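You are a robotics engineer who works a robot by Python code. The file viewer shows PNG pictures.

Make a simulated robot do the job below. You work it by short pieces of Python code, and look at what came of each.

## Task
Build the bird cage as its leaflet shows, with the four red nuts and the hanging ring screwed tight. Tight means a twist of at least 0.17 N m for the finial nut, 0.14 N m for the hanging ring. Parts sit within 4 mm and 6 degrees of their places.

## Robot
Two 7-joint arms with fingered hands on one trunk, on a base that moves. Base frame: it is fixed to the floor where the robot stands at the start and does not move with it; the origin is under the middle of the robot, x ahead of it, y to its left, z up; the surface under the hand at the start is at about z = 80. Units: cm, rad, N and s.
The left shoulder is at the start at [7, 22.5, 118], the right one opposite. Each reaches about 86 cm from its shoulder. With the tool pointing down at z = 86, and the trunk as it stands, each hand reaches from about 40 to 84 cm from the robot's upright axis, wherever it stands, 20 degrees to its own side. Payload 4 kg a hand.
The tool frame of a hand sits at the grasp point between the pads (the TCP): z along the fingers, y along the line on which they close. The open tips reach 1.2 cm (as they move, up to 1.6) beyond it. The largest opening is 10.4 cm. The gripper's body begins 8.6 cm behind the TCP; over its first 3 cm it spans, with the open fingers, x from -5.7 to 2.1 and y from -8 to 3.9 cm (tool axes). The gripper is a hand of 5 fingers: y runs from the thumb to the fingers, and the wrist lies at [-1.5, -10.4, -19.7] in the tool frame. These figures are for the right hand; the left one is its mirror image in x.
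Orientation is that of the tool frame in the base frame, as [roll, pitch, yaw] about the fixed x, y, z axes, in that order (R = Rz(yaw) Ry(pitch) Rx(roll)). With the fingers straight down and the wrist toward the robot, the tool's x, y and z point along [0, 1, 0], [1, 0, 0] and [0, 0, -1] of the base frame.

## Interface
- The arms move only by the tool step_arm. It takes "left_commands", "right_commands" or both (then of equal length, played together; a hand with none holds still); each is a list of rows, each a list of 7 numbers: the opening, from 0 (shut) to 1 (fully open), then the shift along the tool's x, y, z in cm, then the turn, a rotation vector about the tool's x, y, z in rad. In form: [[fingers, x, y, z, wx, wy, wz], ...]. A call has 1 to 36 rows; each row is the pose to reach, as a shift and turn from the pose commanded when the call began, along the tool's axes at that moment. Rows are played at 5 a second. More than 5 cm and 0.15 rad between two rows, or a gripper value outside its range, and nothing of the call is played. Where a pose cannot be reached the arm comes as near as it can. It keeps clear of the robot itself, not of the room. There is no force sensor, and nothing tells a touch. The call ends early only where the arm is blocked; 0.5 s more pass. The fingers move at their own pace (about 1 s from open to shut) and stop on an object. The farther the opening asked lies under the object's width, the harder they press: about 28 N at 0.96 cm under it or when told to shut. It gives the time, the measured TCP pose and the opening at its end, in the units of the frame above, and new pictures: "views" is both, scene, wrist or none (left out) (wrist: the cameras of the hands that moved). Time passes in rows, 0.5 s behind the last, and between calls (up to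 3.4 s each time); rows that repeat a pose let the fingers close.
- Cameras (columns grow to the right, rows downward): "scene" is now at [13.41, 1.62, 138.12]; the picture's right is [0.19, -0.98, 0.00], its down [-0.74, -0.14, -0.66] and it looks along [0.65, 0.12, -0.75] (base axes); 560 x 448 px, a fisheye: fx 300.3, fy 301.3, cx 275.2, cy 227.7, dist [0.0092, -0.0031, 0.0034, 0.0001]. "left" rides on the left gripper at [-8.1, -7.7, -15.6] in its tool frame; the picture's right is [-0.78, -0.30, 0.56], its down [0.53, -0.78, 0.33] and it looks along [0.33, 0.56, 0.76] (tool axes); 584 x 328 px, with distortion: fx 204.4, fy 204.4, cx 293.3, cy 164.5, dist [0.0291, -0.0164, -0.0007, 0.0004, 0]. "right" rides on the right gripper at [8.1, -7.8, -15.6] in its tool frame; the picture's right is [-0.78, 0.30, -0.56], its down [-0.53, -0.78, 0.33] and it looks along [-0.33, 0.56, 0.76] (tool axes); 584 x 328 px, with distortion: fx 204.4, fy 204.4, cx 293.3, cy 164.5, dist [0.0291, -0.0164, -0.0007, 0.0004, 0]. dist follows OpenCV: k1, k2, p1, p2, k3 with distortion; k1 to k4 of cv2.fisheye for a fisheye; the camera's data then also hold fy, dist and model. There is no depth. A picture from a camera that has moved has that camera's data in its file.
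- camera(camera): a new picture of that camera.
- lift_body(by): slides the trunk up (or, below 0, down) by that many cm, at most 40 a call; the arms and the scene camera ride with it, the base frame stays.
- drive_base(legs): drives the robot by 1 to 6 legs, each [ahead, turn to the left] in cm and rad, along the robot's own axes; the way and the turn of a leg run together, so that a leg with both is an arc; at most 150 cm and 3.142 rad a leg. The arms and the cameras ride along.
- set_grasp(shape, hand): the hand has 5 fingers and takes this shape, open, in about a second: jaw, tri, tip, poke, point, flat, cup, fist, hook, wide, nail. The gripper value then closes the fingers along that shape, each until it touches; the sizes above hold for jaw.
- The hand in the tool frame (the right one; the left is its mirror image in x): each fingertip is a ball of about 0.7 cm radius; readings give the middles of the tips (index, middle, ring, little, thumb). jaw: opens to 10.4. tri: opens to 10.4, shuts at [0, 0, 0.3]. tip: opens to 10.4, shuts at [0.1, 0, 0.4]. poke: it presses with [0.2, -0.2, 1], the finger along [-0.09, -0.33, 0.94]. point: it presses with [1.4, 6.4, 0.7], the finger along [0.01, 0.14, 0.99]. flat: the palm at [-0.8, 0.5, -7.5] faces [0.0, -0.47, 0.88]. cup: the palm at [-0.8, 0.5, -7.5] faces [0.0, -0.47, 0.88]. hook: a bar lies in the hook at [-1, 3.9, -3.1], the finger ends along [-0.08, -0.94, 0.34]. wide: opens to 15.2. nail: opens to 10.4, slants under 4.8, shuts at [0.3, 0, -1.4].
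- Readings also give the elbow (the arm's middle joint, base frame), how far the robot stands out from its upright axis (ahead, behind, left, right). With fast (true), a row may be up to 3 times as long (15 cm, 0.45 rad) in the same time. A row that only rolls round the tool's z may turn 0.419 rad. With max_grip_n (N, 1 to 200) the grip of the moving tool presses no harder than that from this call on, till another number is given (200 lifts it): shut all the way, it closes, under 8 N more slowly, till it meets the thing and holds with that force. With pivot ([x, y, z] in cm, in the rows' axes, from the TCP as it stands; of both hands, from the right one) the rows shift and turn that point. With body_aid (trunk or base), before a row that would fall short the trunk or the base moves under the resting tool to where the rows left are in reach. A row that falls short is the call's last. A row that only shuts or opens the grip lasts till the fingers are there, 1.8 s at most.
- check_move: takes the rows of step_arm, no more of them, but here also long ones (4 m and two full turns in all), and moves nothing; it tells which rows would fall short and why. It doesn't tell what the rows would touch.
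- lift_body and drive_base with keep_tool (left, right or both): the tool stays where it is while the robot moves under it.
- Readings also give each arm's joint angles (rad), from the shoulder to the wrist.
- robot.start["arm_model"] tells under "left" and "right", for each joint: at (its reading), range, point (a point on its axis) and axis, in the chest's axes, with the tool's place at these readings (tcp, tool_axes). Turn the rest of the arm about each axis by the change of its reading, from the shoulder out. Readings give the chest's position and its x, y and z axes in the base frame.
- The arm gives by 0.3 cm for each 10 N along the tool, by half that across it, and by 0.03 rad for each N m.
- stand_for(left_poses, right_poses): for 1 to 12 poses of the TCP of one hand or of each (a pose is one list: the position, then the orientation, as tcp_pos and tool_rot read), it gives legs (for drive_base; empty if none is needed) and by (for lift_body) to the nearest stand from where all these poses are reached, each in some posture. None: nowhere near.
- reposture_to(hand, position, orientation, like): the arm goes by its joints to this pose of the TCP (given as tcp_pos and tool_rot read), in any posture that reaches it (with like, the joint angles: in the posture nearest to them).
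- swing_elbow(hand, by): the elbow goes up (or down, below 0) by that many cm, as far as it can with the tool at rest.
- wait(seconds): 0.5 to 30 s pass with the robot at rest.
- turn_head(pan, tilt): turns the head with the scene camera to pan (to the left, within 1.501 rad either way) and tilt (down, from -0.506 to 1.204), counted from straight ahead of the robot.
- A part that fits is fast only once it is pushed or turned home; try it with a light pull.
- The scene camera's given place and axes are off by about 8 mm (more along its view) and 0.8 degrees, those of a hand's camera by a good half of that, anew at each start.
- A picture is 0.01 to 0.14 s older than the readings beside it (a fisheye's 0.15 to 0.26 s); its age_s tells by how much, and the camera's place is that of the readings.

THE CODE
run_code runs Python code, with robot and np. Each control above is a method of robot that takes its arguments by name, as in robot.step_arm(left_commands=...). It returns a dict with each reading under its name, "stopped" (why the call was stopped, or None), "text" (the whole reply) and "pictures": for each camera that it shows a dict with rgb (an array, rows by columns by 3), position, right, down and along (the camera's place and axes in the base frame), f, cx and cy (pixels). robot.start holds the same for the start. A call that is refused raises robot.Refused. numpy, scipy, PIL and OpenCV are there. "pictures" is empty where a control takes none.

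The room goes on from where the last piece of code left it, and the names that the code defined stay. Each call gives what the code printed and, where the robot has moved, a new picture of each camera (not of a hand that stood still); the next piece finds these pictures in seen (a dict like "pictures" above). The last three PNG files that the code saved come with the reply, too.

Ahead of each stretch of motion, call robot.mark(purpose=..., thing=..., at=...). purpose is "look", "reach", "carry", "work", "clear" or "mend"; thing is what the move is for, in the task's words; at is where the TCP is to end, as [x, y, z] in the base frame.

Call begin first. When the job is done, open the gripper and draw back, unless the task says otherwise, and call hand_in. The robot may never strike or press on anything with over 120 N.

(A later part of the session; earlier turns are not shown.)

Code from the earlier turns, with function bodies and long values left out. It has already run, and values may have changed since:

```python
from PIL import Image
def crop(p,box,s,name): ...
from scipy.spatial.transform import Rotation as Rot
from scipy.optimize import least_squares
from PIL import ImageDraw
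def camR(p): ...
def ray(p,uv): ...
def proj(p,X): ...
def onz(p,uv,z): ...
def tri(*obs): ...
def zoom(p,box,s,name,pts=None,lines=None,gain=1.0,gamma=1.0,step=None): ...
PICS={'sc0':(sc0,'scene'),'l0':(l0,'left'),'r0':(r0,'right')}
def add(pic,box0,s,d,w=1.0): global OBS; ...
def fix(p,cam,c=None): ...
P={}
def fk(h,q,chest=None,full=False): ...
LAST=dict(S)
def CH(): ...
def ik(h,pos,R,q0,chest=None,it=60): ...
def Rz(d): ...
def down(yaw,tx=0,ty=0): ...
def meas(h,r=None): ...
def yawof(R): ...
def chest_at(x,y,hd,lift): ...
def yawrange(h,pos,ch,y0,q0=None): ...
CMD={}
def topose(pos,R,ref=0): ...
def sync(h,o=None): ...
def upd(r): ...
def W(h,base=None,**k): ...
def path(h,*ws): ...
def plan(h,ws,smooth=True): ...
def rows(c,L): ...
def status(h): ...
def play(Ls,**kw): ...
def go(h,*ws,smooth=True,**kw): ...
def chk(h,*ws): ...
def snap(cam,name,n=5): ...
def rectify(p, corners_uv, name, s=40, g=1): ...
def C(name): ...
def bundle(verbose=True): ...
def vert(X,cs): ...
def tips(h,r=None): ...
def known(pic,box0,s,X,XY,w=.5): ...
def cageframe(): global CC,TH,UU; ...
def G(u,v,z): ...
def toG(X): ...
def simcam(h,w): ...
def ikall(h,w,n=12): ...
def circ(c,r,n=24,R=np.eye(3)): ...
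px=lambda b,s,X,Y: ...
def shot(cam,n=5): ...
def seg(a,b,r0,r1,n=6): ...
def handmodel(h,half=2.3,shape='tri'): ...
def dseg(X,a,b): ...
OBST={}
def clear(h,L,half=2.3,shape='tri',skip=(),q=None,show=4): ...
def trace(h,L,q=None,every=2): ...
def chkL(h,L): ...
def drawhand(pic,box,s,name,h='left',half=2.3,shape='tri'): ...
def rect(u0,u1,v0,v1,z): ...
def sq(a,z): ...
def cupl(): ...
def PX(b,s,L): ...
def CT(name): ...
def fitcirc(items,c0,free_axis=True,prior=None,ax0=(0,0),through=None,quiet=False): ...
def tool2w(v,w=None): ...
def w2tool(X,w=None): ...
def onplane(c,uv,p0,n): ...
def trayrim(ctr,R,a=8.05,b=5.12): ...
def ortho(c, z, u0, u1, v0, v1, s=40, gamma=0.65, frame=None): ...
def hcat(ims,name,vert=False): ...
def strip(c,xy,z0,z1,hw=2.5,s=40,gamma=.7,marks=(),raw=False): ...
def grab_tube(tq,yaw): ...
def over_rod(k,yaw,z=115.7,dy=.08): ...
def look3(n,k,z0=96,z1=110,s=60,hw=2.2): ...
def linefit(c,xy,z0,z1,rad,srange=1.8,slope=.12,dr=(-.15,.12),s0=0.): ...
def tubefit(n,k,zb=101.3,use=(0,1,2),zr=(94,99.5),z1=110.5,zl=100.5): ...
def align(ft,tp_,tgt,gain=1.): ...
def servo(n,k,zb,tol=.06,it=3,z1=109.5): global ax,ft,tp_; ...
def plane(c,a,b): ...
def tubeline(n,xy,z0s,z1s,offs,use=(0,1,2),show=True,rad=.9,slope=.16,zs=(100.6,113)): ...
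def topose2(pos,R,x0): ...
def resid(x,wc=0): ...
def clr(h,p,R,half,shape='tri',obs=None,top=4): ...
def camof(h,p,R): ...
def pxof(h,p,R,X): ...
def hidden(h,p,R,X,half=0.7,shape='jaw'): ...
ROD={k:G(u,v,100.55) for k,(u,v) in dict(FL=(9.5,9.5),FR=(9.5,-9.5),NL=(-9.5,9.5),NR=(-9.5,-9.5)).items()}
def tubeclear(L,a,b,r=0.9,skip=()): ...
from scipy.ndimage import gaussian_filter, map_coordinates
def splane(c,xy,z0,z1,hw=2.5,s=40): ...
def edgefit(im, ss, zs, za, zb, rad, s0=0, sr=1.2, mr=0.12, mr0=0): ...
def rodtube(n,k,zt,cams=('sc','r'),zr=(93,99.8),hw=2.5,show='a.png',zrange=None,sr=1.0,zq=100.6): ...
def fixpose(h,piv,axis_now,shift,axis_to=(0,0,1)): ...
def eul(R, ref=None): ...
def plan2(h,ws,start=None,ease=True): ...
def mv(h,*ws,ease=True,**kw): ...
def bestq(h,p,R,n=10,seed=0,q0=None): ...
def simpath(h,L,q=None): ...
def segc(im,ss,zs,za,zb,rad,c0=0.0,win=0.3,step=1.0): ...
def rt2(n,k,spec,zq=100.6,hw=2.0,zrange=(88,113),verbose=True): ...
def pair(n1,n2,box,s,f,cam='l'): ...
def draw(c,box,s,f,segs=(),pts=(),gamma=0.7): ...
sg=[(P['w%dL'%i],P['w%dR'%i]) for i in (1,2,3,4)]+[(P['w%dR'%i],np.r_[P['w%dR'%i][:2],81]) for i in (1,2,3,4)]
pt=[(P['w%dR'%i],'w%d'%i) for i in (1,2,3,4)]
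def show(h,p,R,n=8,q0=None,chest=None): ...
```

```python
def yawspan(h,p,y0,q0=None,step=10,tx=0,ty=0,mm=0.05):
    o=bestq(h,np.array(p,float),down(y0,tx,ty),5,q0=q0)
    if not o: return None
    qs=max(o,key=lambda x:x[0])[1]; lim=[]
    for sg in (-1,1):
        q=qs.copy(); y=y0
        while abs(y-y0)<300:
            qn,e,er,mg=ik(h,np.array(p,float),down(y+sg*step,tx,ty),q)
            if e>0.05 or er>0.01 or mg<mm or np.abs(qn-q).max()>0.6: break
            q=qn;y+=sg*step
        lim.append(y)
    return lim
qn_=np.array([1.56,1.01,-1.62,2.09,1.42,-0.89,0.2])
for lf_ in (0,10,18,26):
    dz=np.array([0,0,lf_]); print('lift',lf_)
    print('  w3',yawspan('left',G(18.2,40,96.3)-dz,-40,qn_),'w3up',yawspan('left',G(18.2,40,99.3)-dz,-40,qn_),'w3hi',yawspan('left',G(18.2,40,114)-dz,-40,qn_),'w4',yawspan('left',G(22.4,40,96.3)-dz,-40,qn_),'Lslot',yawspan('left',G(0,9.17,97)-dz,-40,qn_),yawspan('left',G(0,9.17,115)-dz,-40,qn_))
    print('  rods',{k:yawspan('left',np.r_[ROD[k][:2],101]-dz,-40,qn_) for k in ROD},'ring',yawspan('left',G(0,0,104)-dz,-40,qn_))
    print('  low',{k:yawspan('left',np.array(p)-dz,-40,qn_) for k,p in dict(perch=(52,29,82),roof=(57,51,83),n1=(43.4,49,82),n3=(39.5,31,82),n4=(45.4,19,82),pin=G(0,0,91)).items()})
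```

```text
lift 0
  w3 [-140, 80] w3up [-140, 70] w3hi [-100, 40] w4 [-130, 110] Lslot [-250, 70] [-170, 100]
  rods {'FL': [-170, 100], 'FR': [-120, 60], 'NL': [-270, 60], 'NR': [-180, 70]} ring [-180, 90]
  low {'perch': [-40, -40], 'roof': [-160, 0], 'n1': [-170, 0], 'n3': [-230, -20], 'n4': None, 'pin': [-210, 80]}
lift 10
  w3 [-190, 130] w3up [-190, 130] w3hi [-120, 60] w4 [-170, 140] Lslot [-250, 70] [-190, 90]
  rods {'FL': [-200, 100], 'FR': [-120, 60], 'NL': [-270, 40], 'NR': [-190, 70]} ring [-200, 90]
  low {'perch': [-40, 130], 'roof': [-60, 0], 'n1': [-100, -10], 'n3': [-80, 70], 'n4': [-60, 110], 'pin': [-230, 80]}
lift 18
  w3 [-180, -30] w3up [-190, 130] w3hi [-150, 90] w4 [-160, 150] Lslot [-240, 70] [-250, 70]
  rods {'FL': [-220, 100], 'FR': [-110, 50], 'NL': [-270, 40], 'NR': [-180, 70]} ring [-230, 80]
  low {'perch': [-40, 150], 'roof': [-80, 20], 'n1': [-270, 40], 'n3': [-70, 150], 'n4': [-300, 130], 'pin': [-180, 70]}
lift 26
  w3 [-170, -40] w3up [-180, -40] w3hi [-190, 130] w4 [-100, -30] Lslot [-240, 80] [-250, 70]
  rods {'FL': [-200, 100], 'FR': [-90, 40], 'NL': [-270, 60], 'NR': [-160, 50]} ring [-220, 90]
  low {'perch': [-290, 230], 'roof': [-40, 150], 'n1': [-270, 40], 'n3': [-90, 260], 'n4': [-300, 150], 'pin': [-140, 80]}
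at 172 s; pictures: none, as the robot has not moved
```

```python
robot.mark(purpose='clear',thing='bamboo tube',at=[52.04,-6.01,107.8])
mv('left',dict(o=0.28))
z0=LAST['chest position'][2]; c0={h:CMD[h].copy() for h in CMD}; m0={h:np.array(LAST[h+'_tcp_pos']) for h in CMD}
r=robot.lift_body(by=11); upd(r)
print(r['text'][:900])
print(CMD, LAST['chest position'], {h:np.array(LAST[h+'_tcp_pos'])-m0[h] for h in CMD}, CH)
```

```text
left t 173.2 cmd [52.04 -6.01 96.82 15.    0.    0.    0.28] | err [-0.09  0.08  0.06] rot [-0.13  0.06 -0.09] open 2.82 q [ 2.01  0.3  -2.02  2.31  1.31 -1.59  2.54] elb [55.46, 16.68, 131.36]
time_s: 175.1
left_tcp_pos: [52.1, -5.94, 107.86]
left_tool_rot: [-3.14, 0.002, 1.831]
left_opening: 2.83
left_shape: tri
left_fingertips: [[-0.98, 2.08, 0.41], [0.88, 2.11, 0.46], [2.51, -0.69, -5.54], [3.65, -0.93, -6.22], [-0.05, -2.18, 0.4]]
left_joint angles: [2.016, 0.297, -2.018, 2.306, 1.309, -1.588, 2.541]
left_elbow: [55.83, 16.46, 142.1]
right_tcp_pos: [71.03, -30.21, 105.49]
right_tool_rot: [-2.471, -1.291, 0.781]
right_opening: 1.08
right_shape: jaw
right_fingertips: [[0.67, 1.3, 0.41], [-1.11, 1.35, 0.46], [-2.7, 1.45, 0.04], [-4.21, 1.6, -1.17], [-0.03, -1.36, 0.35]]
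right_joint angles: [0.817, 0.571, -0.771, 1.176, -1.096, 0.819, -2.829]
right_elbow: [27.5, -47.97, 110.53]
trunk travel left (down, up): [-78.7, 15.3]
robot x, y, heading: [11.97, -2.0, -0.306]
stands out: [70.8, 27.0, 38.0, 47.0]
chest position: [11.77, -1.85, 129.19]
chest axes: [[0.9542, -0.2991, -0.0006]
{'left': array([52.04, -6.01, 96.82, 15.  ,  0.  ,  0.  ,  0.28]), 'right': array([ 71.  , -30.  ,  94.5 , -45.  ,  38.  ,  74.  ,   0.12])} [11.77, -1.85, 129.19] {'left': array([ 0.15, -0.01, 10.98]), 'right': array([ 0.02,  0.06, 10.91])} <function CH at 0x7f1161dcfce0>
at 175 s; pictures: scene, right, left
```

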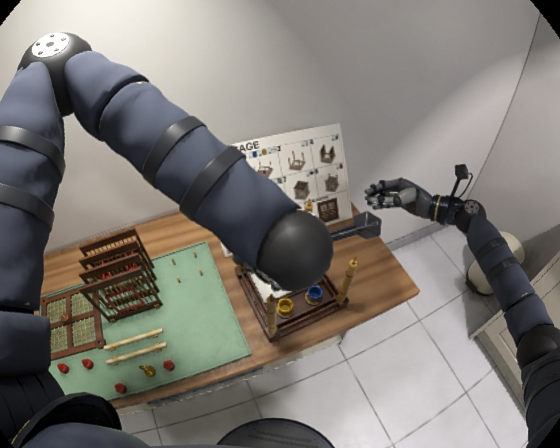

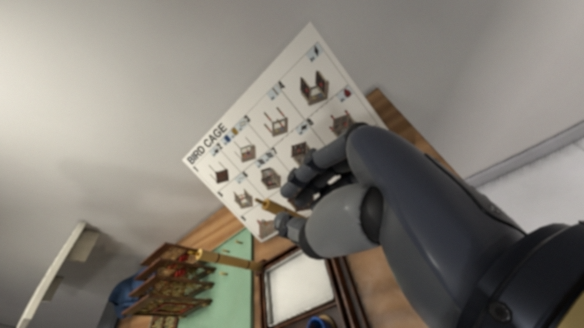

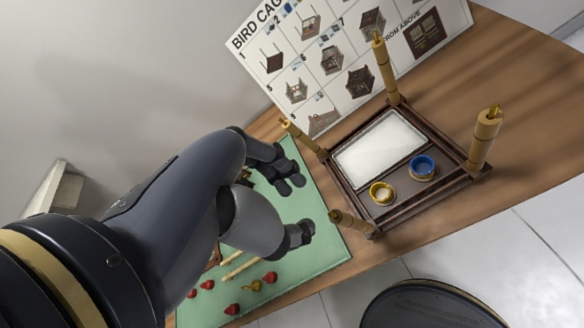

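```python
for h in CMD: CMD[h][2]+=10.97
snap('left','l72'); snap('scene','sc72')
L=plan2('left',[dict(p=[66,25,106],yaw=TH,o=0.2,v=4.2),dict(p=G(22.2,40.1,101),o=0.17,v=2.8)])
clear('left',L,1.2,'tri'); print(simpath('left',L))
robot.mark(purpose='reach',thing='side panel',at=list(map(float,G(22.2,40.1,96.2))))
play({'left':L})
snap('left','l73'); snap('scene','sc73')
draw(CT('l73'),(200,90,480,328),3.8,'a.png',sg,pt)
zoom(CT('l73'),(290,110,420,230),8,'b.png',gamma=0.7)
```

```text
ik err 0.0 margin 0.06 q [ 1.51  1.57 -1.78  1.92  0.84 -1.03  1.26] elbow [ 36.9   48.42 128.68] [('w4', 2.1, 12, (1.0, 1.0, 0.0)), ('w3', 3.0, 12, (0.0, -1.0, 0.0)), ('w2', 5.2, 10, (0.0, -1.0, 0.0)), ('rodNL', 6.3, 0, (0.0, -1.0, 0.0))]
(np.float64(0.0), 0.06, 0.19, array([ 0.76,  1.57, -1.02,  1.92,  0.84, -1.04,  1.26]))
left t 178.2 cmd [ 72.    33.48 101.    19.49   0.     0.     0.17] | err [-0.06 -0.06  0.1 ] rot [-0.28 -0.06 -0.17] open 1.83 q [ 1.88  1.58 -2.14  1.93  0.85 -1.04  1.25] elb [36.78, 48.67, 128.54]
at 178 s; pictures: scene, left, a.png, b.png
```

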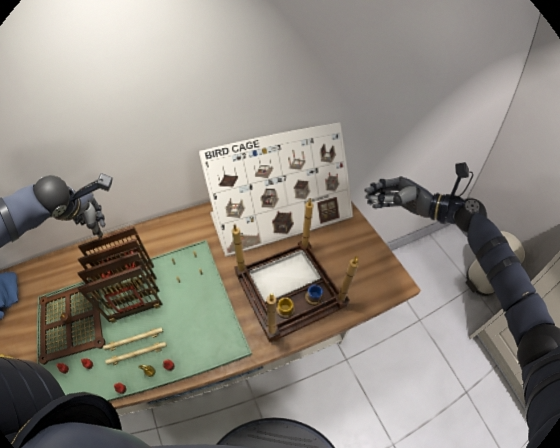

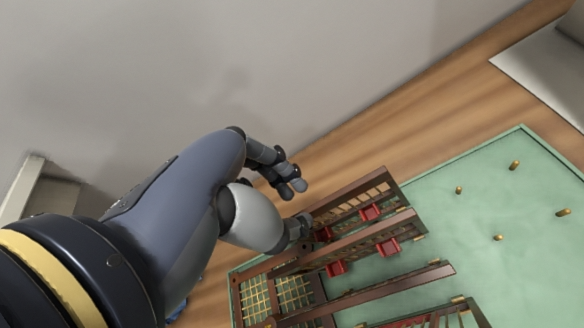

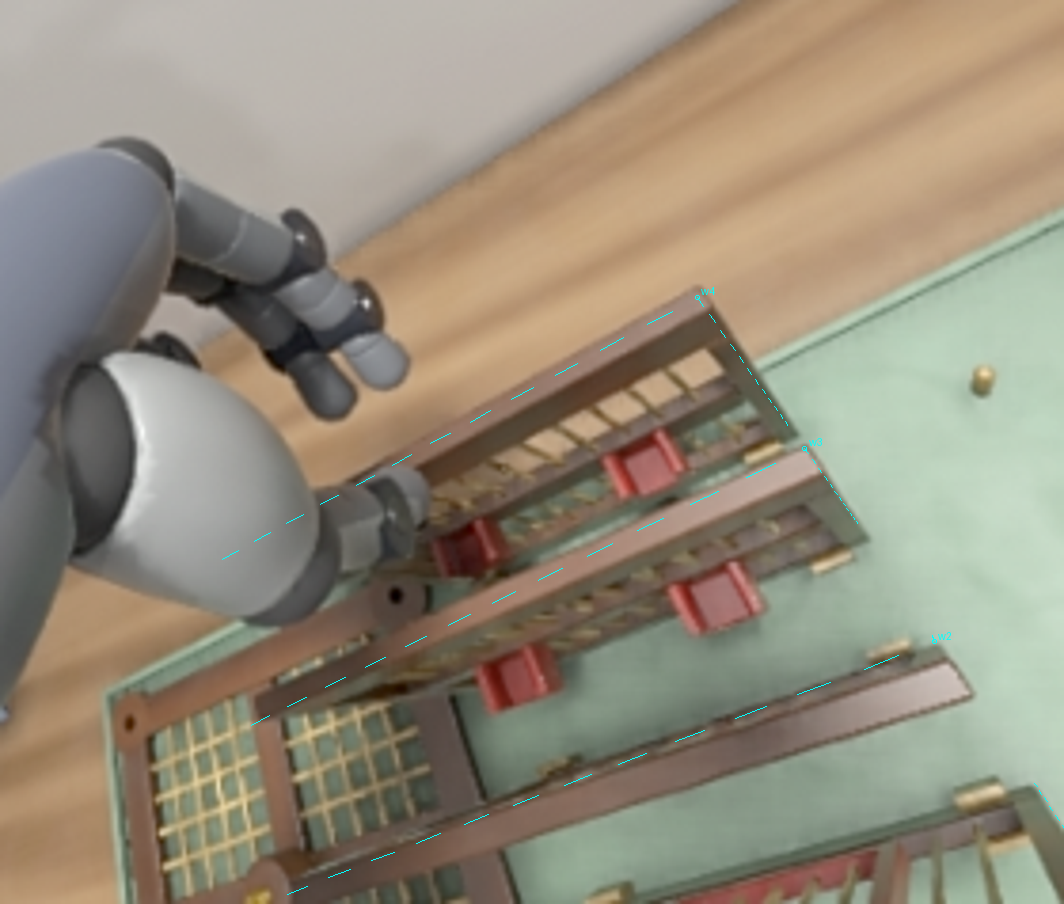

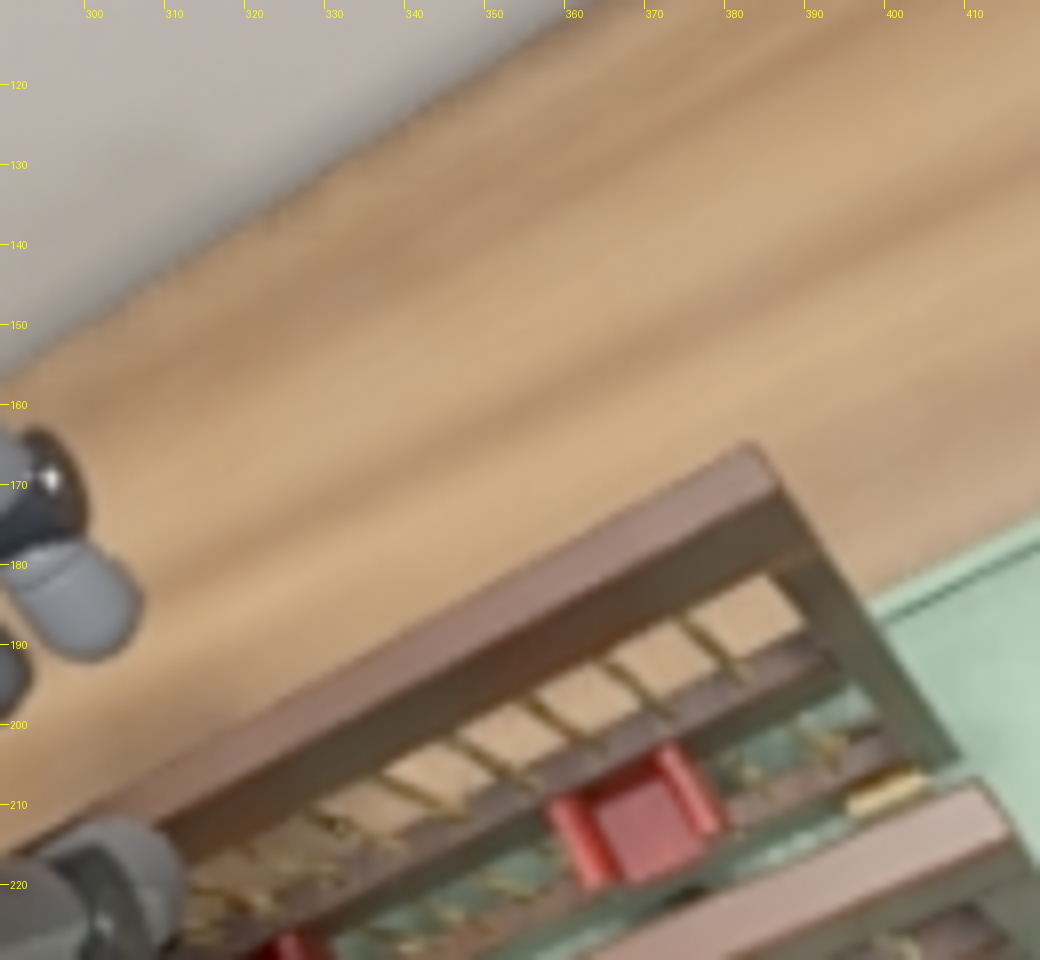

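```python
zoom(CT('l73'),(350,195,440,270),11,'a.png',gamma=0.7)
zoom(CT('l73'),(250,235,360,300),10,'b.png',gamma=0.7)
c_=CT('l73')
for nm_,(X,Y),z in (('w4 topfar',(752,442),97.5),('w4 topnear',(779,480),97.5),('w4 bot near',(961,755),80.95),('far edge',(250,718),97.5),('near edge',(250,760),97.5)):
    print(nm_,toG(onz(c_,px((290,110),8,X,Y),z)))
```

```text
w4 topfar [22.67 31.97 97.5 ]
w4 topnear [22.11 31.96 97.5 ]
w4 bot near [22.07 32.02 80.95]
far edge [22.84 38.99 97.5 ]
near edge [22.33 39.22 97.5 ]
at 178 s; pictures: a.png, b.png
```

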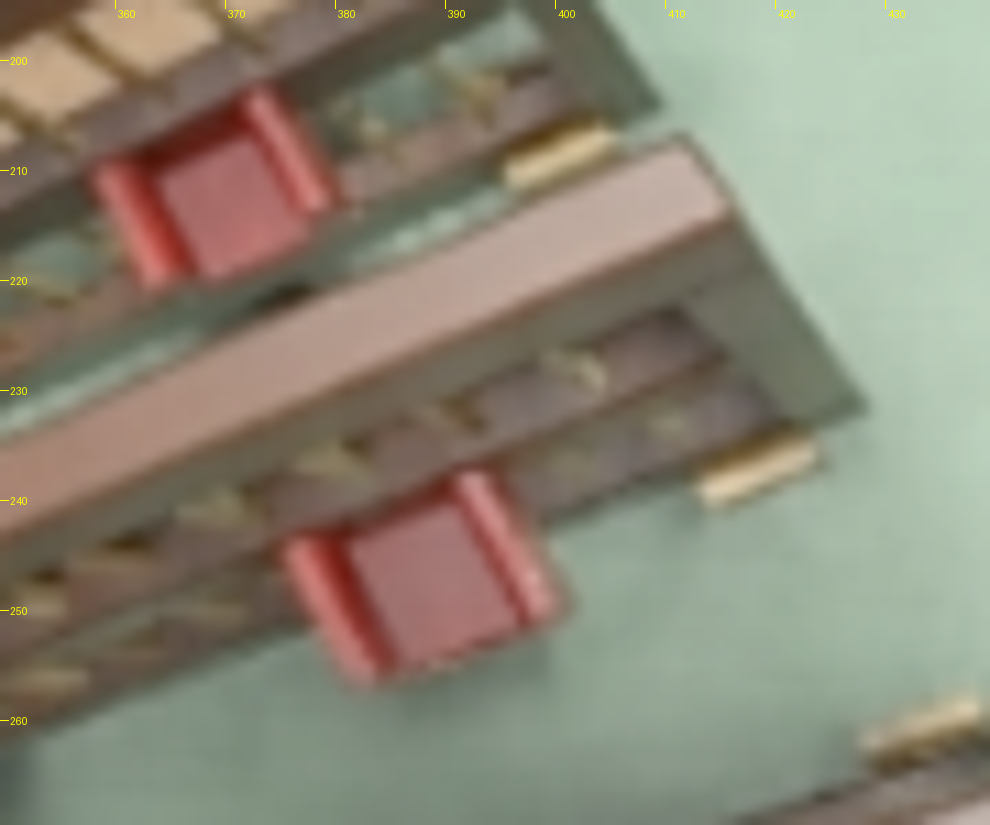

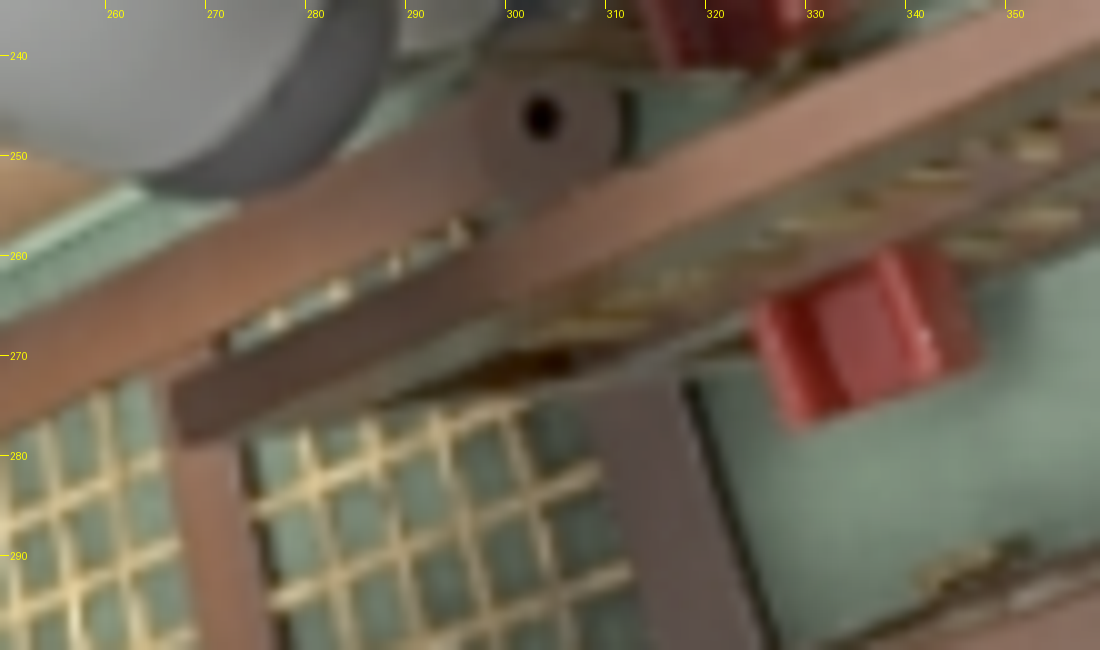

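```python
c_=CT('l73')
A_=((350,195),11);B_=((250,235),10)
for nm_,bb_,(X,Y),z in (('w3 R topfar',A_,(686,132),97.5),('w3 R topnear',A_,(731,205),97.5),('w3 R bot near',A_,(871,407),80.95),('w3 L topfar',B_,(166,385),97.5),('w3 L topnear',B_,(180,447),97.5)):
    print(nm_,toG(onz(c_,px(*bb_,X,Y),z)))
# bracket points: intersect with the panel's near face
uu=G(1,0,0)-G(0,0,0)
for nm_,bb_,(X,Y),u0 in (('w3 Rbr wall1 top',A_,(293,545),17.95),('w3 Rbr wall2 top',A_,(472,475),17.95),('w3 Rbr floor',A_,(402,505),17.95),('w3 Lbr wall1',B_,(763,305),17.95),('w3 Lbr wall2',B_,(888,258),17.95)):
    print(nm_,toG(onplane(c_,px(*bb_,X,Y),G(u0,40,90),uu)))
# triangulate the outer corners of w3's right bracket walls with l62
o62=lambda X,Y:(CT('l62'),px((180,230),5,X,Y)); o73=lambda bb_,X,Y:(CT('l73'),px(*bb_,X,Y))
for nm_,a,b in (('R wall(left) outer top',o62(497,318),o73(A_,362,675)),('R wall(right) outer top',o62(554,291),o73(A_,543,608)),('R wall(left) inner',o62(487,262),o73(A_,293,545)),('R wall(right) inner',o62(540,231),o73(A_,472,475)),
               ('L wall(left) outer',o62(317,415),o73(B_,800,420)),('L wall(right) outer',o62(360,397),o73(B_,930,378))):
    r_=tri(a,b); print(nm_,toG(r_[0]),r_[1])
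```

```text
w3 R topfar [18.36 32.03 97.5 ]
w3 R topnear [17.78 32.07 97.5 ]
w3 R bot near [17.71 32.06 80.95]
w3 L topfar [18.69 48.1  97.5 ]
w3 L topnear [18.07 48.08 97.5 ]
w3 Rbr wall1 top [17.95 37.78 88.94]
w3 Rbr wall2 top [17.95 35.82 88.29]
w3 Rbr floor [17.95 36.63 88.35]
w3 Lbr wall1 [17.95 44.51 90.14]
w3 Lbr wall2 [17.95 42.97 89.39]
R wall(left) outer top [16.35 37.43 90.71] [array([-0.1, -0.7]), array([0.3, 0.8])]
R wall(right) outer top [16.28 35.59 90.63] [array([-0.2, -0.9]), array([0.4, 1. ])]
R wall(left) inner [17.69 37.5  90.38] [array([-0.2, -0.7]), array([0.3, 0.8])]
R wall(right) inner [17.63 35.54 90.47] [array([-0.1, -0.5]), array([0.2, 0.6])]
L wall(left) outer [16.53 44.46 90.41] [array([-0.1, -0.6]), array([0.2, 0.7])]
L wall(right) outer [16.37 42.57 90.63] [array([-0.1, -0.8]), array([0.2, 0.9])]
at 178 s; pictures: none, as the robot has not moved
```

```python
YP=TH-1.2; TXP=-2.5
pg=G(22.6,40.0,96.75)
mv('left',dict(p=pg+[0,0,2.3],yaw=YP,tx=TXP,v=1.5),dict(p=pg,v=1.3),dict(o=0.0),max_grip_n=14,ease=False)
print(LAST['left_fingertips'])
snap('left','l74')
robot.mark(purpose='carry',thing='side panel',at=list(map(float,G(0,-9.17,97.5))))
if 0.2<LAST['left_opening']<0.9:
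    mv('left',dict(d=[0,0,3],v=0.8))
    print(LAST['left_fingertips'])
snap('left','l75'); snap('scene','sc75')
pair(74,75,(230,130,440,260),4,'a.png')
```

```text
left t 180.9 cmd [72.41 33.52 96.75 18.29 -2.5   0.    0.  ] | err [-0.02  0.23  0.07] rot [ 0.07 -0.03  0.22] open 0.28 q [ 1.78  1.53 -2.2   1.89  0.69 -0.91  1.41] elb [37.97, 47.92, 128.52]
[[-0.79, 0.8, 0.39], [0.78, 0.77, 0.27], [2.44, -0.71, -6.14], [3.62, -0.76, -6.76], [-0.07, -0.84, 0.31]]
left t 182.2 cmd [72.41 33.52 99.75 18.29 -2.5   0.    0.  ] | err [ 0.05  0.11 -0.04] rot [ 0.07 -0.03  0.22] open 0.28 q [ 1.82  1.57 -2.14  1.93  0.76 -0.98  1.32] elb [36.93, 48.46, 128.52]
[[-0.79, 0.8, 0.39], [0.91, 0.83, 0.37], [2.46, -0.45, -6.51], [3.69, -0.6, -6.98], [-0.07, -0.84, 0.31]]
at 182 s; pictures: scene, left, a.png
```

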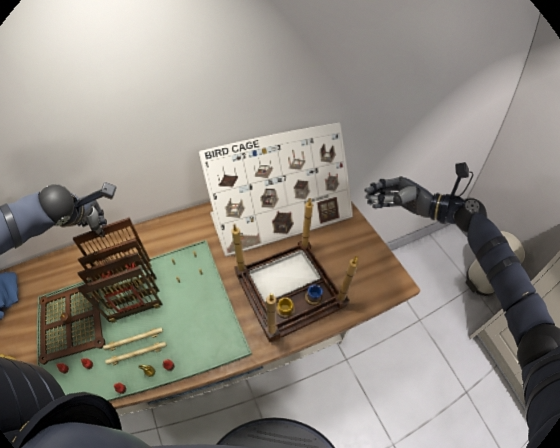

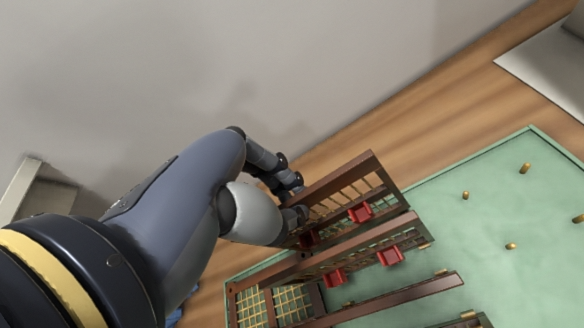

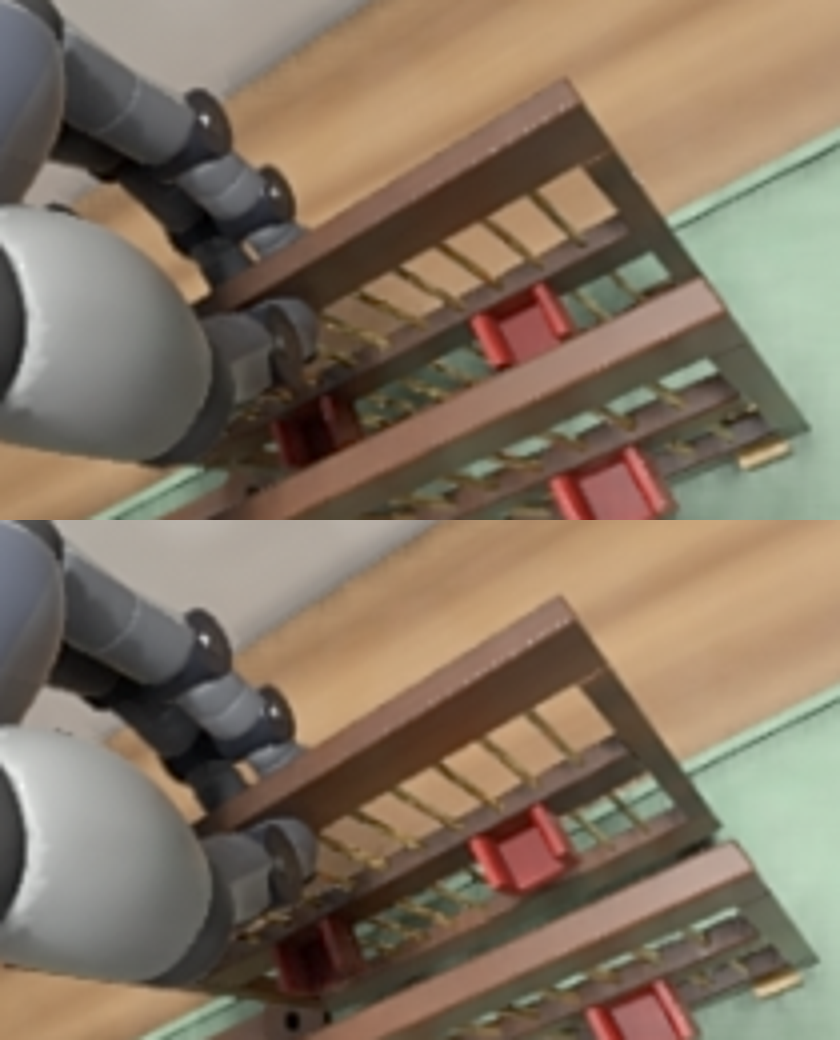

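```python
def bodyclear(L,Q0,skip=(),top=5):
    out={}
    for i,w in enumerate(L):
        R=down(*w[3:6]); Q=w[:3]+Q0@R.T
        for k,(A,B,rr) in OBST.items():
            if k.split('_')[0] in skip: continue
            ab=B-A; t=np.clip((Q-A)@ab/(ab@ab),0,1); d=(np.linalg.norm(Q-(A+t[:,None]*ab),axis=1)-rr).min()
            kk=k.split('_')[0]
            if kk not in out or d<out[kk][0]: out[kk]=(round(float(d),1),i)
    print(sorted(out.items(),key=lambda x:x[1])[:top])
def panelpts(side=-1):
    Q=[[x,y,z] for x in np.linspace(-8,8,17) for z in np.linspace(-0.75,15.8,12) for y in (-0.3,0.3)]
    if side: Q+=[[x,side*1.75,z] for x in (-4.6,-2.4,2.4,4.6) for z in (6.2,7.9)]
    return np.array(Q)@Rot.from_euler('x',-TXP,degrees=True).as_matrix().T
for k in list(OBST):
    if k.startswith('w4'): del OBST[k]
for k in ROD: OBST['on'+k]=(np.r_[ROD[k][:2],84],np.r_[ROD[k][:2],97.8],0.9)
L=plan2('left',[dict(p=G(22.6,34,107),v=3),dict(p=G(19,24,117.6),yaw=8,v=3.8),dict(p=G(6,4,118.3),yaw=-48,v=4,w=7.5),dict(p=G(0.3,-8,117.8),yaw=TH-90,v=3,w=6),dict(p=G(0,-9.17,117.2),v=0.8)])
print(len(L)); bodyclear(L,panelpts()); clear('left',L,0.4,'tri'); print(robot.check_move(left_commands=rows(CMD['left'],L))['text'])
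```

```text
21
[('rodFL', (1.3, 9)), ('rodNR', (1.3, 20)), ('rodFR', (1.5, 20)), ('w3', (2.2, 5)), ('onFR', (3.0, 20))]
ik err 0.0 margin 0.5 q [ 1.6   0.45 -1.39  1.54  1.47 -1.09  0.19] elbow [ 58.11  20.43 130.45] [('w3', 4.6, 0, (0.0, -0.0, 0.0)), ('w2', 7.9, 0, (0.0, -0.0, 0.0)), ('w1', 11.5, 0, (0.0, -2.0, -3.0)), ('rodFL', 16.2, 11, (-1.0, 0.0, 0.0))]
every row is in reach
left fingertips at the last pose, as now bent (base frame): [[67.0, -21.3, 116.9], [68.6, -20.8, 116.9], [69.5, -18.7, 123.8], [70.6, -18.2, 124.3], [67.2, -19.5, 117.0]]
at 182 s; pictures: scene
```

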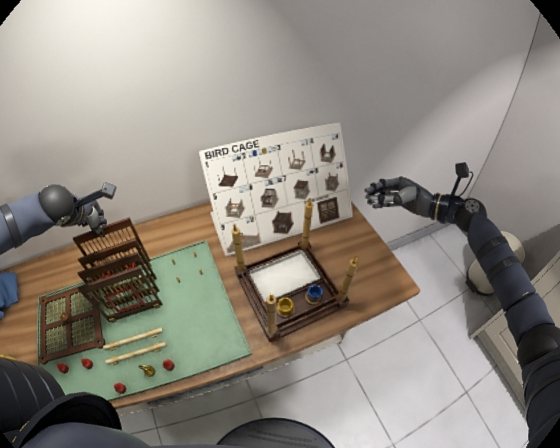

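```python
L=plan2('left',[dict(p=G(22.6,34,107),v=3),dict(p=G(19.5,25,118.8),yaw=8,v=3.8),dict(p=G(6,4,119.3),yaw=-48,v=4,w=7.5),dict(p=G(0.3,-8,118),yaw=TH-90,v=3,w=6),dict(p=G(0,-9.17,117.0),v=0.8)])
bodyclear(L,panelpts())
play({'left':L+[L[-1]]})
snap('left','l76'); snap('scene','sc76'); snap('right','r76'); print(LAST['left_fingertips'])
zoom(CT('l76'),(270,130,450,280),6,'a.png',gamma=0.7)
zoom(C('sc76'),(270,130,400,330),5,'b.png',gamma=0.7)
```

```text
[('rodNR', (1.2, 21)), ('rodFR', (1.4, 21)), ('w3', (2.2, 1)), ('rodFL', (2.4, 10)), ('onFR', (2.8, 21))]
left t 187.2 cmd [ 67.51 -20.37 117.   -70.51  -2.5    0.     0.  ] | err [-0.03  0.13  0.03] rot [ 0.08 -0.03  0.16] open 0.18 q [ 1.8   0.46 -1.68  1.55  1.64 -0.89  0.2 ] elb [57.25, 20.93, 136.1]
[[-0.79, 0.8, 0.39], [0.91, 0.78, 0.34], [2.47, -0.53, -6.53], [3.69, -0.6, -6.98], [0.03, -0.85, 0.35]]
at 187 s; pictures: scene, left, a.png, b.png
```

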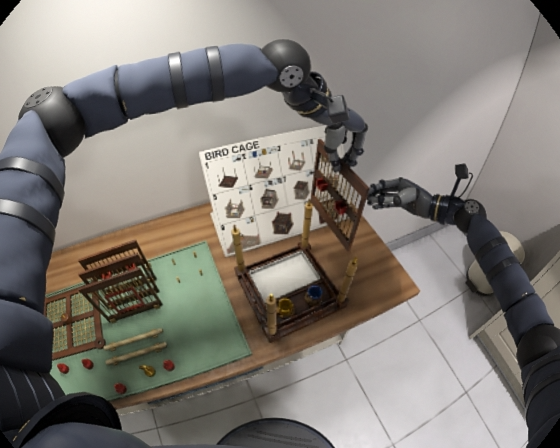

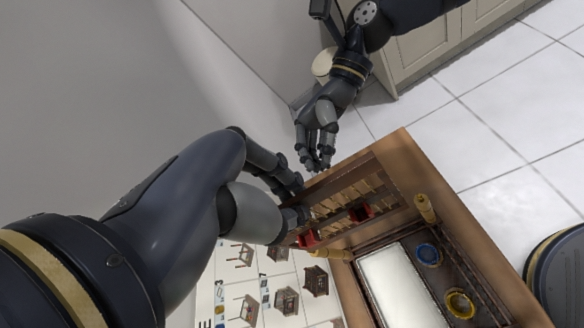

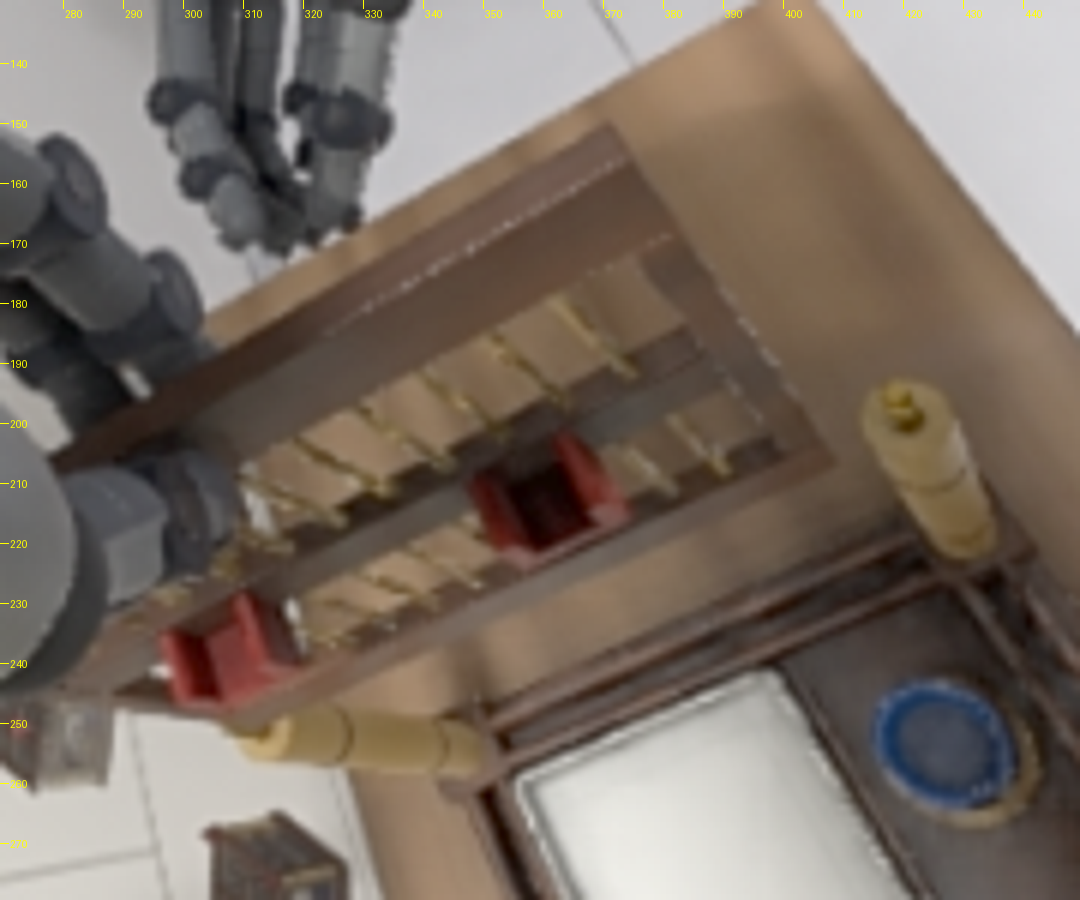

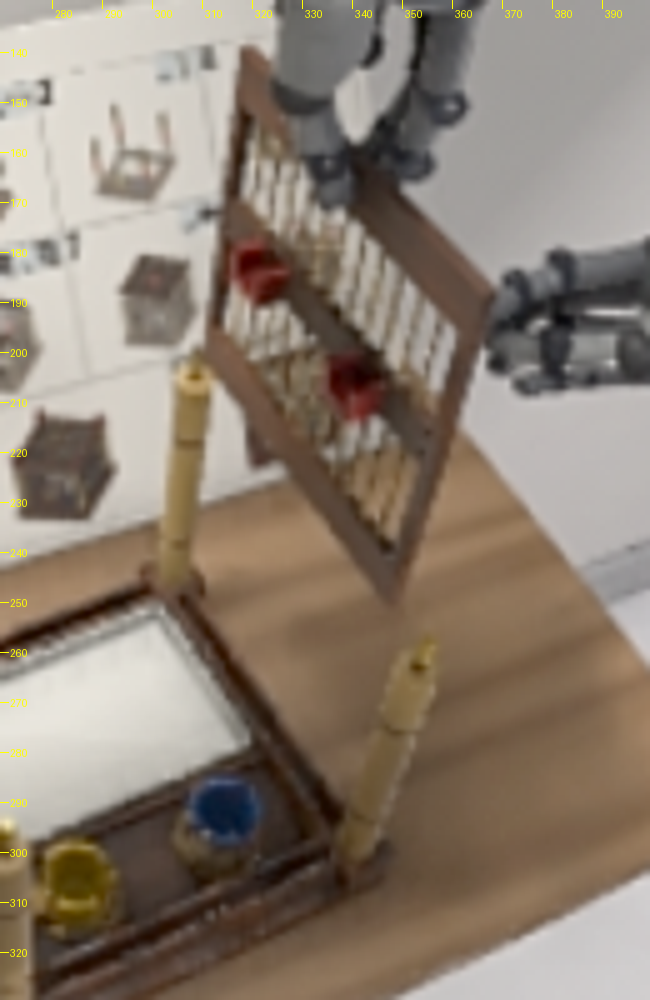

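```python
PW,PH,PT=8.01,16.55,0.3
def posefit(obs,p0,R0,prior=(0.5,0.05),verbose=True):
    # obs: (cam, modelpoint or (a,b) line, uv, weight)
    def f(x):
        R=Rot.from_rotvec(x[3:]).as_matrix()@R0; p=p0+x[:3]; r=[]
        for c,m,uv,w in obs:
            m=np.array(m,float)
            if m.ndim==1: r+=list(w*(proj(c,(p+R@m)[None])[0]-np.array(uv)))
            else:
                Q=proj(c,np.array([p+R@(m[0]+(m[1]-m[0])*t) for t in np.linspace(0,1,21)])); i=min(np.linalg.norm((Q[1:]+Q[:-1])/2-uv,axis=1).argmin(),19)
                d=Q[i+1]-Q[i]; d/=np.linalg.norm(d); e=np.array(uv)-Q[i]; r.append(w*(d[0]*e[1]-d[1]*e[0]))
        return np.r_[r,x[:3]*0.3/prior[0],x[3:]*0.3/prior[1]]
    s_=least_squares(f,np.zeros(6)); 
    if verbose: print('res',s_.fun[:-6].round(1))
    return p0+s_.x[:3],Rot.from_rotvec(s_.x[3:]).as_matrix()@R0
def pinfo(p,R):
    for nm_,m in (('top-x',(-PW,0,0)),('top+x',(PW,0,0)),('bot-x',(-PW,0,PH)),('bot+x',(PW,0,PH))): print(nm_,toG(p+R@np.array(m)).round(2),end='  ')
    print()
cl=CT('l76'); cs=C('sc76'); a_=lambda X,Y:px((270,130),6,X,Y); s_=lambda X,Y:px((270,130),5,X,Y)
w=CMD['left']; R0=down(TH-90); p0=w[:3]+[0,0,0.75]
obL=[(cl,(-PW,PT,0),a_(608,121),1),(cl,(-PW,-PT,0),a_(631,157),1),(cl,(-PW,-PT,PH),a_(835,459),1),(cl,(PW,-PT,PH),a_(228,727),0.5),(cl,((-PW,PT,0),(PW,PT,0)),a_(120,417),1),(cl,((-PW,-PT,PH),(PW,-PT,PH)),a_(400,662),1)]
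obS=[(cs,(PW,0,0),s_(247,45),.5),(cs,(-PW,0,0),s_(490,292),.5),(cs,(-PW,0,PH),s_(396,603),.5),(cs,(PW,-PT,PH),s_(207,352),.5)]
p1,R1=posefit(obL,p0,R0,(0.3,0.1)); pinfo(p1,R1)
p2,R2=posefit(obL+obS,p0,R0,(0.3,0.1)); pinfo(p2,R2)
print('NR tip',toG(onz(cl,a_(899,397),100.55)),'NR tube top',toG(onz(cl,a_(906,418),98.6)),'FR tube top',toG(onz(cl,a_(262,738),98.6)))
print('scene tips',toG(onz(cs,s_(428,637),100.55)),toG(onz(cs,s_(196,355),100.55)))
```

```text
res [-0.   0.1  0.2  0.2 -0.2 -0.   1.1  0.7 -0.4 -0.3]
top-x [ -7.97  -8.77 118.32]  top+x [  8.04  -8.95 118.49]  bot-x [ -7.8   -8.82 101.77]  bot+x [  8.22  -9.   101.94]  
res [ 0.1  0.3  0.2  0.1 -0.3  0.2  1.4  0.4 -0.5 -0.3 -0.3 -0.1  0.3 -0.2  0.3 -0.3 -0.5 -0. ]
top-x [ -7.97  -8.96 117.96]  top+x [  8.04  -9.19 118.15]  bot-x [ -7.78  -8.89 101.41]  bot+x [  8.24  -9.12 101.6 ]  
NR tip [ -9.68  -9.41 100.55] NR tube top [-9.62 -9.44 98.6 ] FR tube top [ 9.37 -9.23 98.6 ]
scene tips [ -9.41  -9.43 100.55] [  9.13  -9.1  100.55]
at 187 s; pictures: none, as the robot has not moved
```

```python
def setpose(h,pn,Rn,pt,Rt,mp=(0,0,0)):
    # part now at (pn,Rn) should go to (pt,Rt): the hand pose that does it
    w=CMD[h]; dR=Rt@Rn.T; return dict(p=pt+dR@(w[:3]-pn),R=dR@down(*w[3:6]))
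obP=obL+obS
p2,R2=posefit(obL,p0,R0,(0.08,0.1)); pinfo(p2,R2)
PINH=((p2-CMD['left'][:3])@down(*CMD['left'][3:6]),down(*CMD['left'][3:6]).T@R2); print(PINH[0],np.degrees(Rot.from_matrix(PINH[1]).as_rotvec()))
w1=setpose('left',p2,R2,G(-0.14,-9.03,116.5),down(TH-90+0.4)); w2=dict(p=w1['p']+[0,0,-15.9],v=2.2)
print(w1['p'],eul(w1['R']))
L=plan2('left',[dict(w1,v=0.6),w2])
play({'left':L+[L[-1]]})
snap('left','l77'); snap('scene','sc77'); print(LAST['left_fingertips'])
zoom(CT('l77'),(290,140,440,270),7,'a.png',gamma=0.55)
zoom(C('sc77'),(280,190,380,320),8,'b.png',gamma=0.6)
```

```text
res [ 0.1  0.2  0.1 -0.  -0.5  0.1  1.6  0.4 -0.4 -0.2]
top-x [ -7.97  -9.07 117.77]  top+x [  8.04  -9.25 117.98]  bot-x [ -7.76  -8.95 101.22]  bot+x [  8.26  -9.13 101.43]  
[ 0.03  0.03 -0.88] [2.93 0.73 0.65]
[ 67.3  -20.31 115.62] [-69.48  -2.93  -0.74]
left t 189.6 cmd [ 67.3  -20.31  99.72 -69.48  -2.93  -0.74   0.  ] | err [-0.15  0.    0.14] rot [ 0.34 -0.18  0.33] open 0.19 q [ 1.52  0.44 -1.82  1.54  1.33 -0.62  0.34] elb [58.1, 20.1, 127.65]
[[-0.79, 0.8, 0.39], [0.91, 0.78, 0.34], [2.47, -0.53, -6.53], [3.69, -0.6, -6.98], [0.04, -0.89, 0.34]]
at 190 s; pictures: scene, left, a.png, b.png
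```

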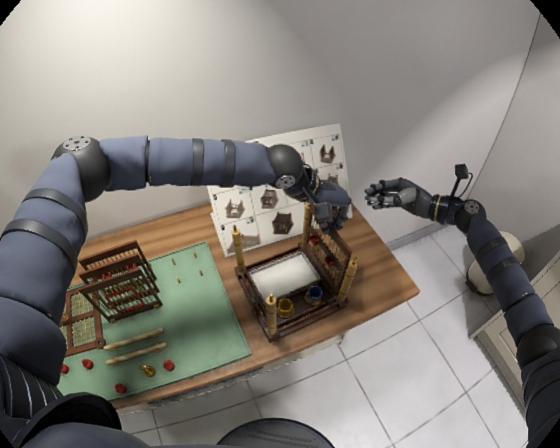

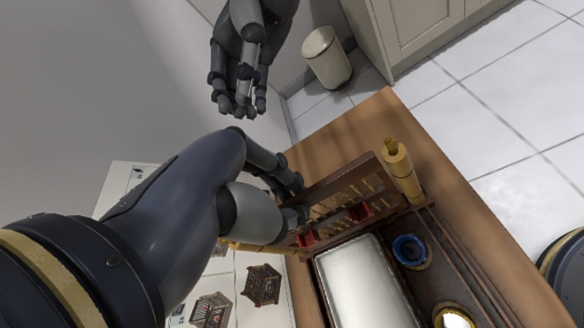

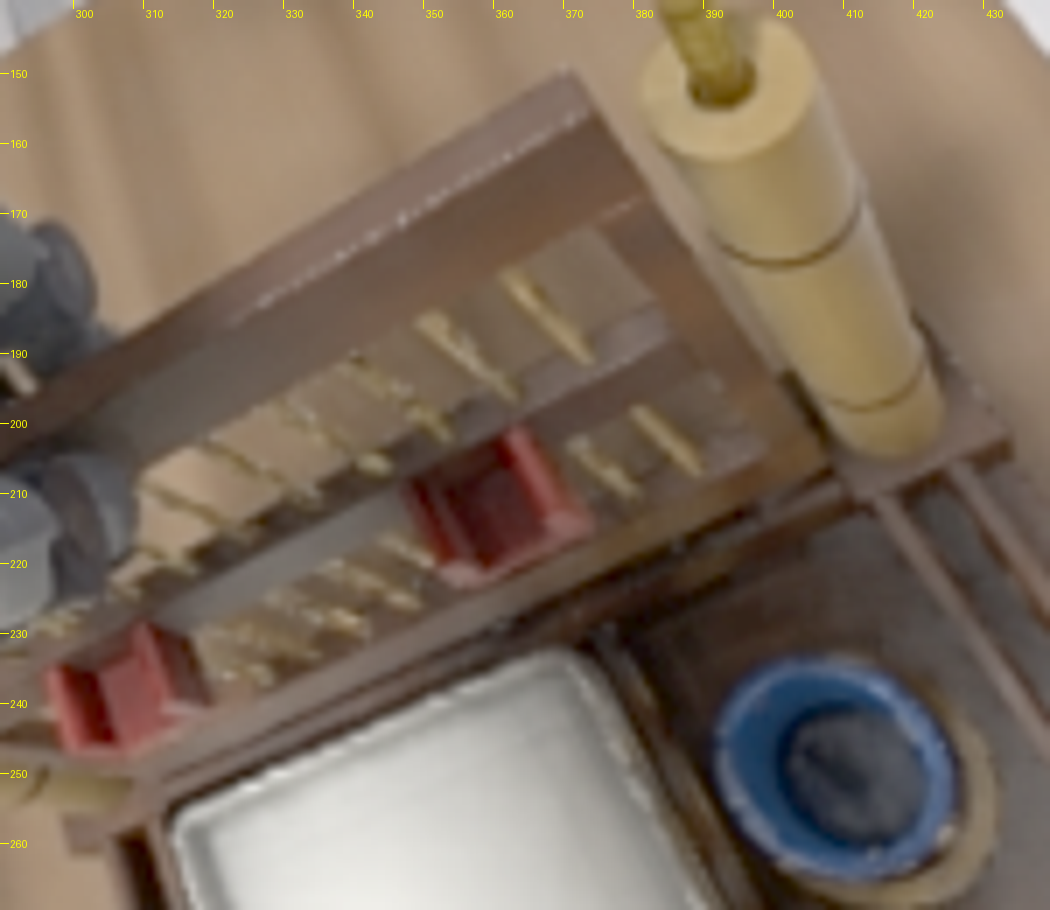

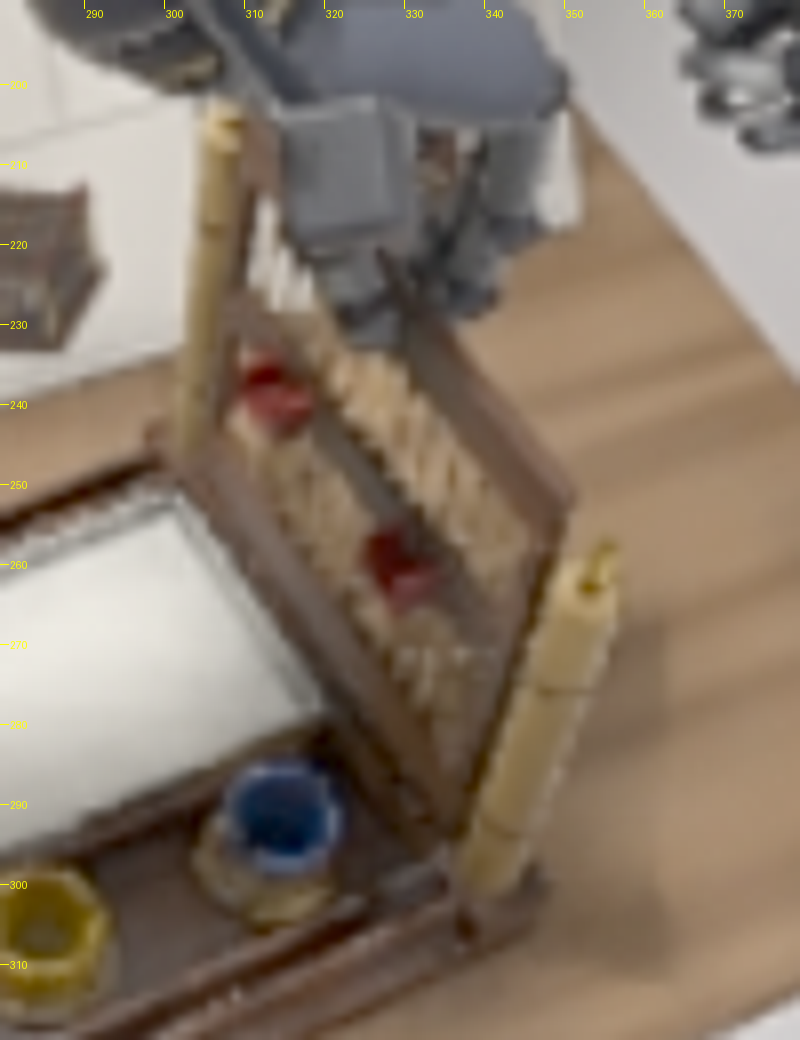

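```python
def orth(c,z,u0,u1,v0,v1,s=60,gamma=0.6,gain=1.0,grid=1.0,lines=(),frame=G):
    us=np.arange(u1,u0-1e-6,-1/s); vs=np.arange(v1,v0-1e-6,-1/s); Vg,Ug=np.meshgrid(vs,us)
    o=frame(0,0,z); eu=frame(1,0,z)-o; ev=frame(0,1,z)-o
    X=o+Ug.ravel()[:,None]*eu+Vg.ravel()[:,None]*ev; uv=proj(c,X)
    im=np.stack([map_coordinates(c['rgb'][...,k].astype(float),[uv[:,1],uv[:,0]],order=3,mode='constant') for k in range(3)],-1).reshape(Ug.shape+(3,))
    I=Image.fromarray(np.clip(255*gain*(np.clip(im,0,255)/255)**gamma,0,255).astype(np.uint8)); D=ImageDraw.Draw(I)
    for u in np.arange(np.ceil(u0/grid)*grid,u1+1e-6,grid): D.line([(0,(u1-u)*s),(8,(u1-u)*s)],fill='yellow'); D.text((10,(u1-u)*s-5),'%g'%u,fill='yellow')
    for v in np.arange(np.ceil(v0/grid)*grid,v1+1e-6,grid): D.line([((v1-v)*s,0),((v1-v)*s,8)],fill='yellow'); D.text(((v1-v)*s-8,10),'%g'%v,fill='yellow')
    for a,b,col in lines:   # 3D segments, seen through the camera on this plane
        q=[]
        for t in np.linspace(0,1,41):
            X=np.array(a)+(np.array(b)-np.array(a))*t; cp=np.array(c['position']); Y=cp+(X-cp)*(z-cp[2])/(X[2]-cp[2]); g=np.linalg.lstsq(np.c_[eu,ev],Y-o,rcond=None)[0]; q.append(((v1-g[1])*s,(u1-g[0])*s))
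        for i in range(0,40,2): D.line([q[i],(q[i][0]*0.6+q[i+1][0]*0.4,q[i][1]*0.6+q[i+1][1]*0.4)],fill=col)
    I.raw=im
    return I
def hc(ims,f,vert=False):
    if vert:
        O=Image.new('RGB',(max(i.size[0] for i in ims),sum(i.size[1]+4 for i in ims))); y=0
        for i in ims: O.paste(i,(0,y)); y+=i.size[1]+4
    else:
        O=Image.new('RGB',(sum(i.size[0]+4 for i in ims),max(i.size[1] for i in ims))); x=0
        for i in ims: O.paste(i,(x,0)); x+=i.size[0]+4
    O.save(f)
def partnow(h='left'):
    w=CMD[h];R=down(*w[3:6]); return w[:3]+R@PINH[0],R@PINH[1]
p,R=partnow(); pinfo(p,R)
ed=[(p+R@np.array([-PW,-PT,PH]),p+R@np.array([PW,-PT,PH]),'cyan'),(p+R@np.array([-PW,-PT,PH]),p+R@np.array([-PW,-PT,10]),'cyan'),(p+R@np.array([PW,-PT,PH]),p+R@np.array([PW,-PT,10]),'cyan')]
hc([orth(CT('l77'),83.2,-12,11.5,-12,-5.5,45,gamma=0.7,gain=1.7,lines=ed),orth(CT('l77'),83.2,-12,11.5,-12,-5.5,45,gamma=0.7,gain=1.7),orth(CT('l76'),83.2,-12,11.5,-12,-5.5,45,gamma=0.7,gain=1.7)],'a.png')
hc([orth(CT('l77'),83.2,-12,-7,-11.5,3,70,gamma=0.7,gain=1.7),orth(CT('l66'),83.2,-12,-7,-11.5,3,70,gamma=0.7,gain=1.7),orth(CT('l71'),83.2,-12,-7,-3,11.5,70,gamma=0.7,gain=1.5)],'b.png',True)
```

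```text
top-x [ -8.15  -9.09 100.6 ]  top+x [  7.87  -8.97 100.6 ]  bot-x [-8.15 -9.09 84.05]  bot+x [ 7.87 -8.97 84.05]
at 190 s; pictures: a.png, b.png
```

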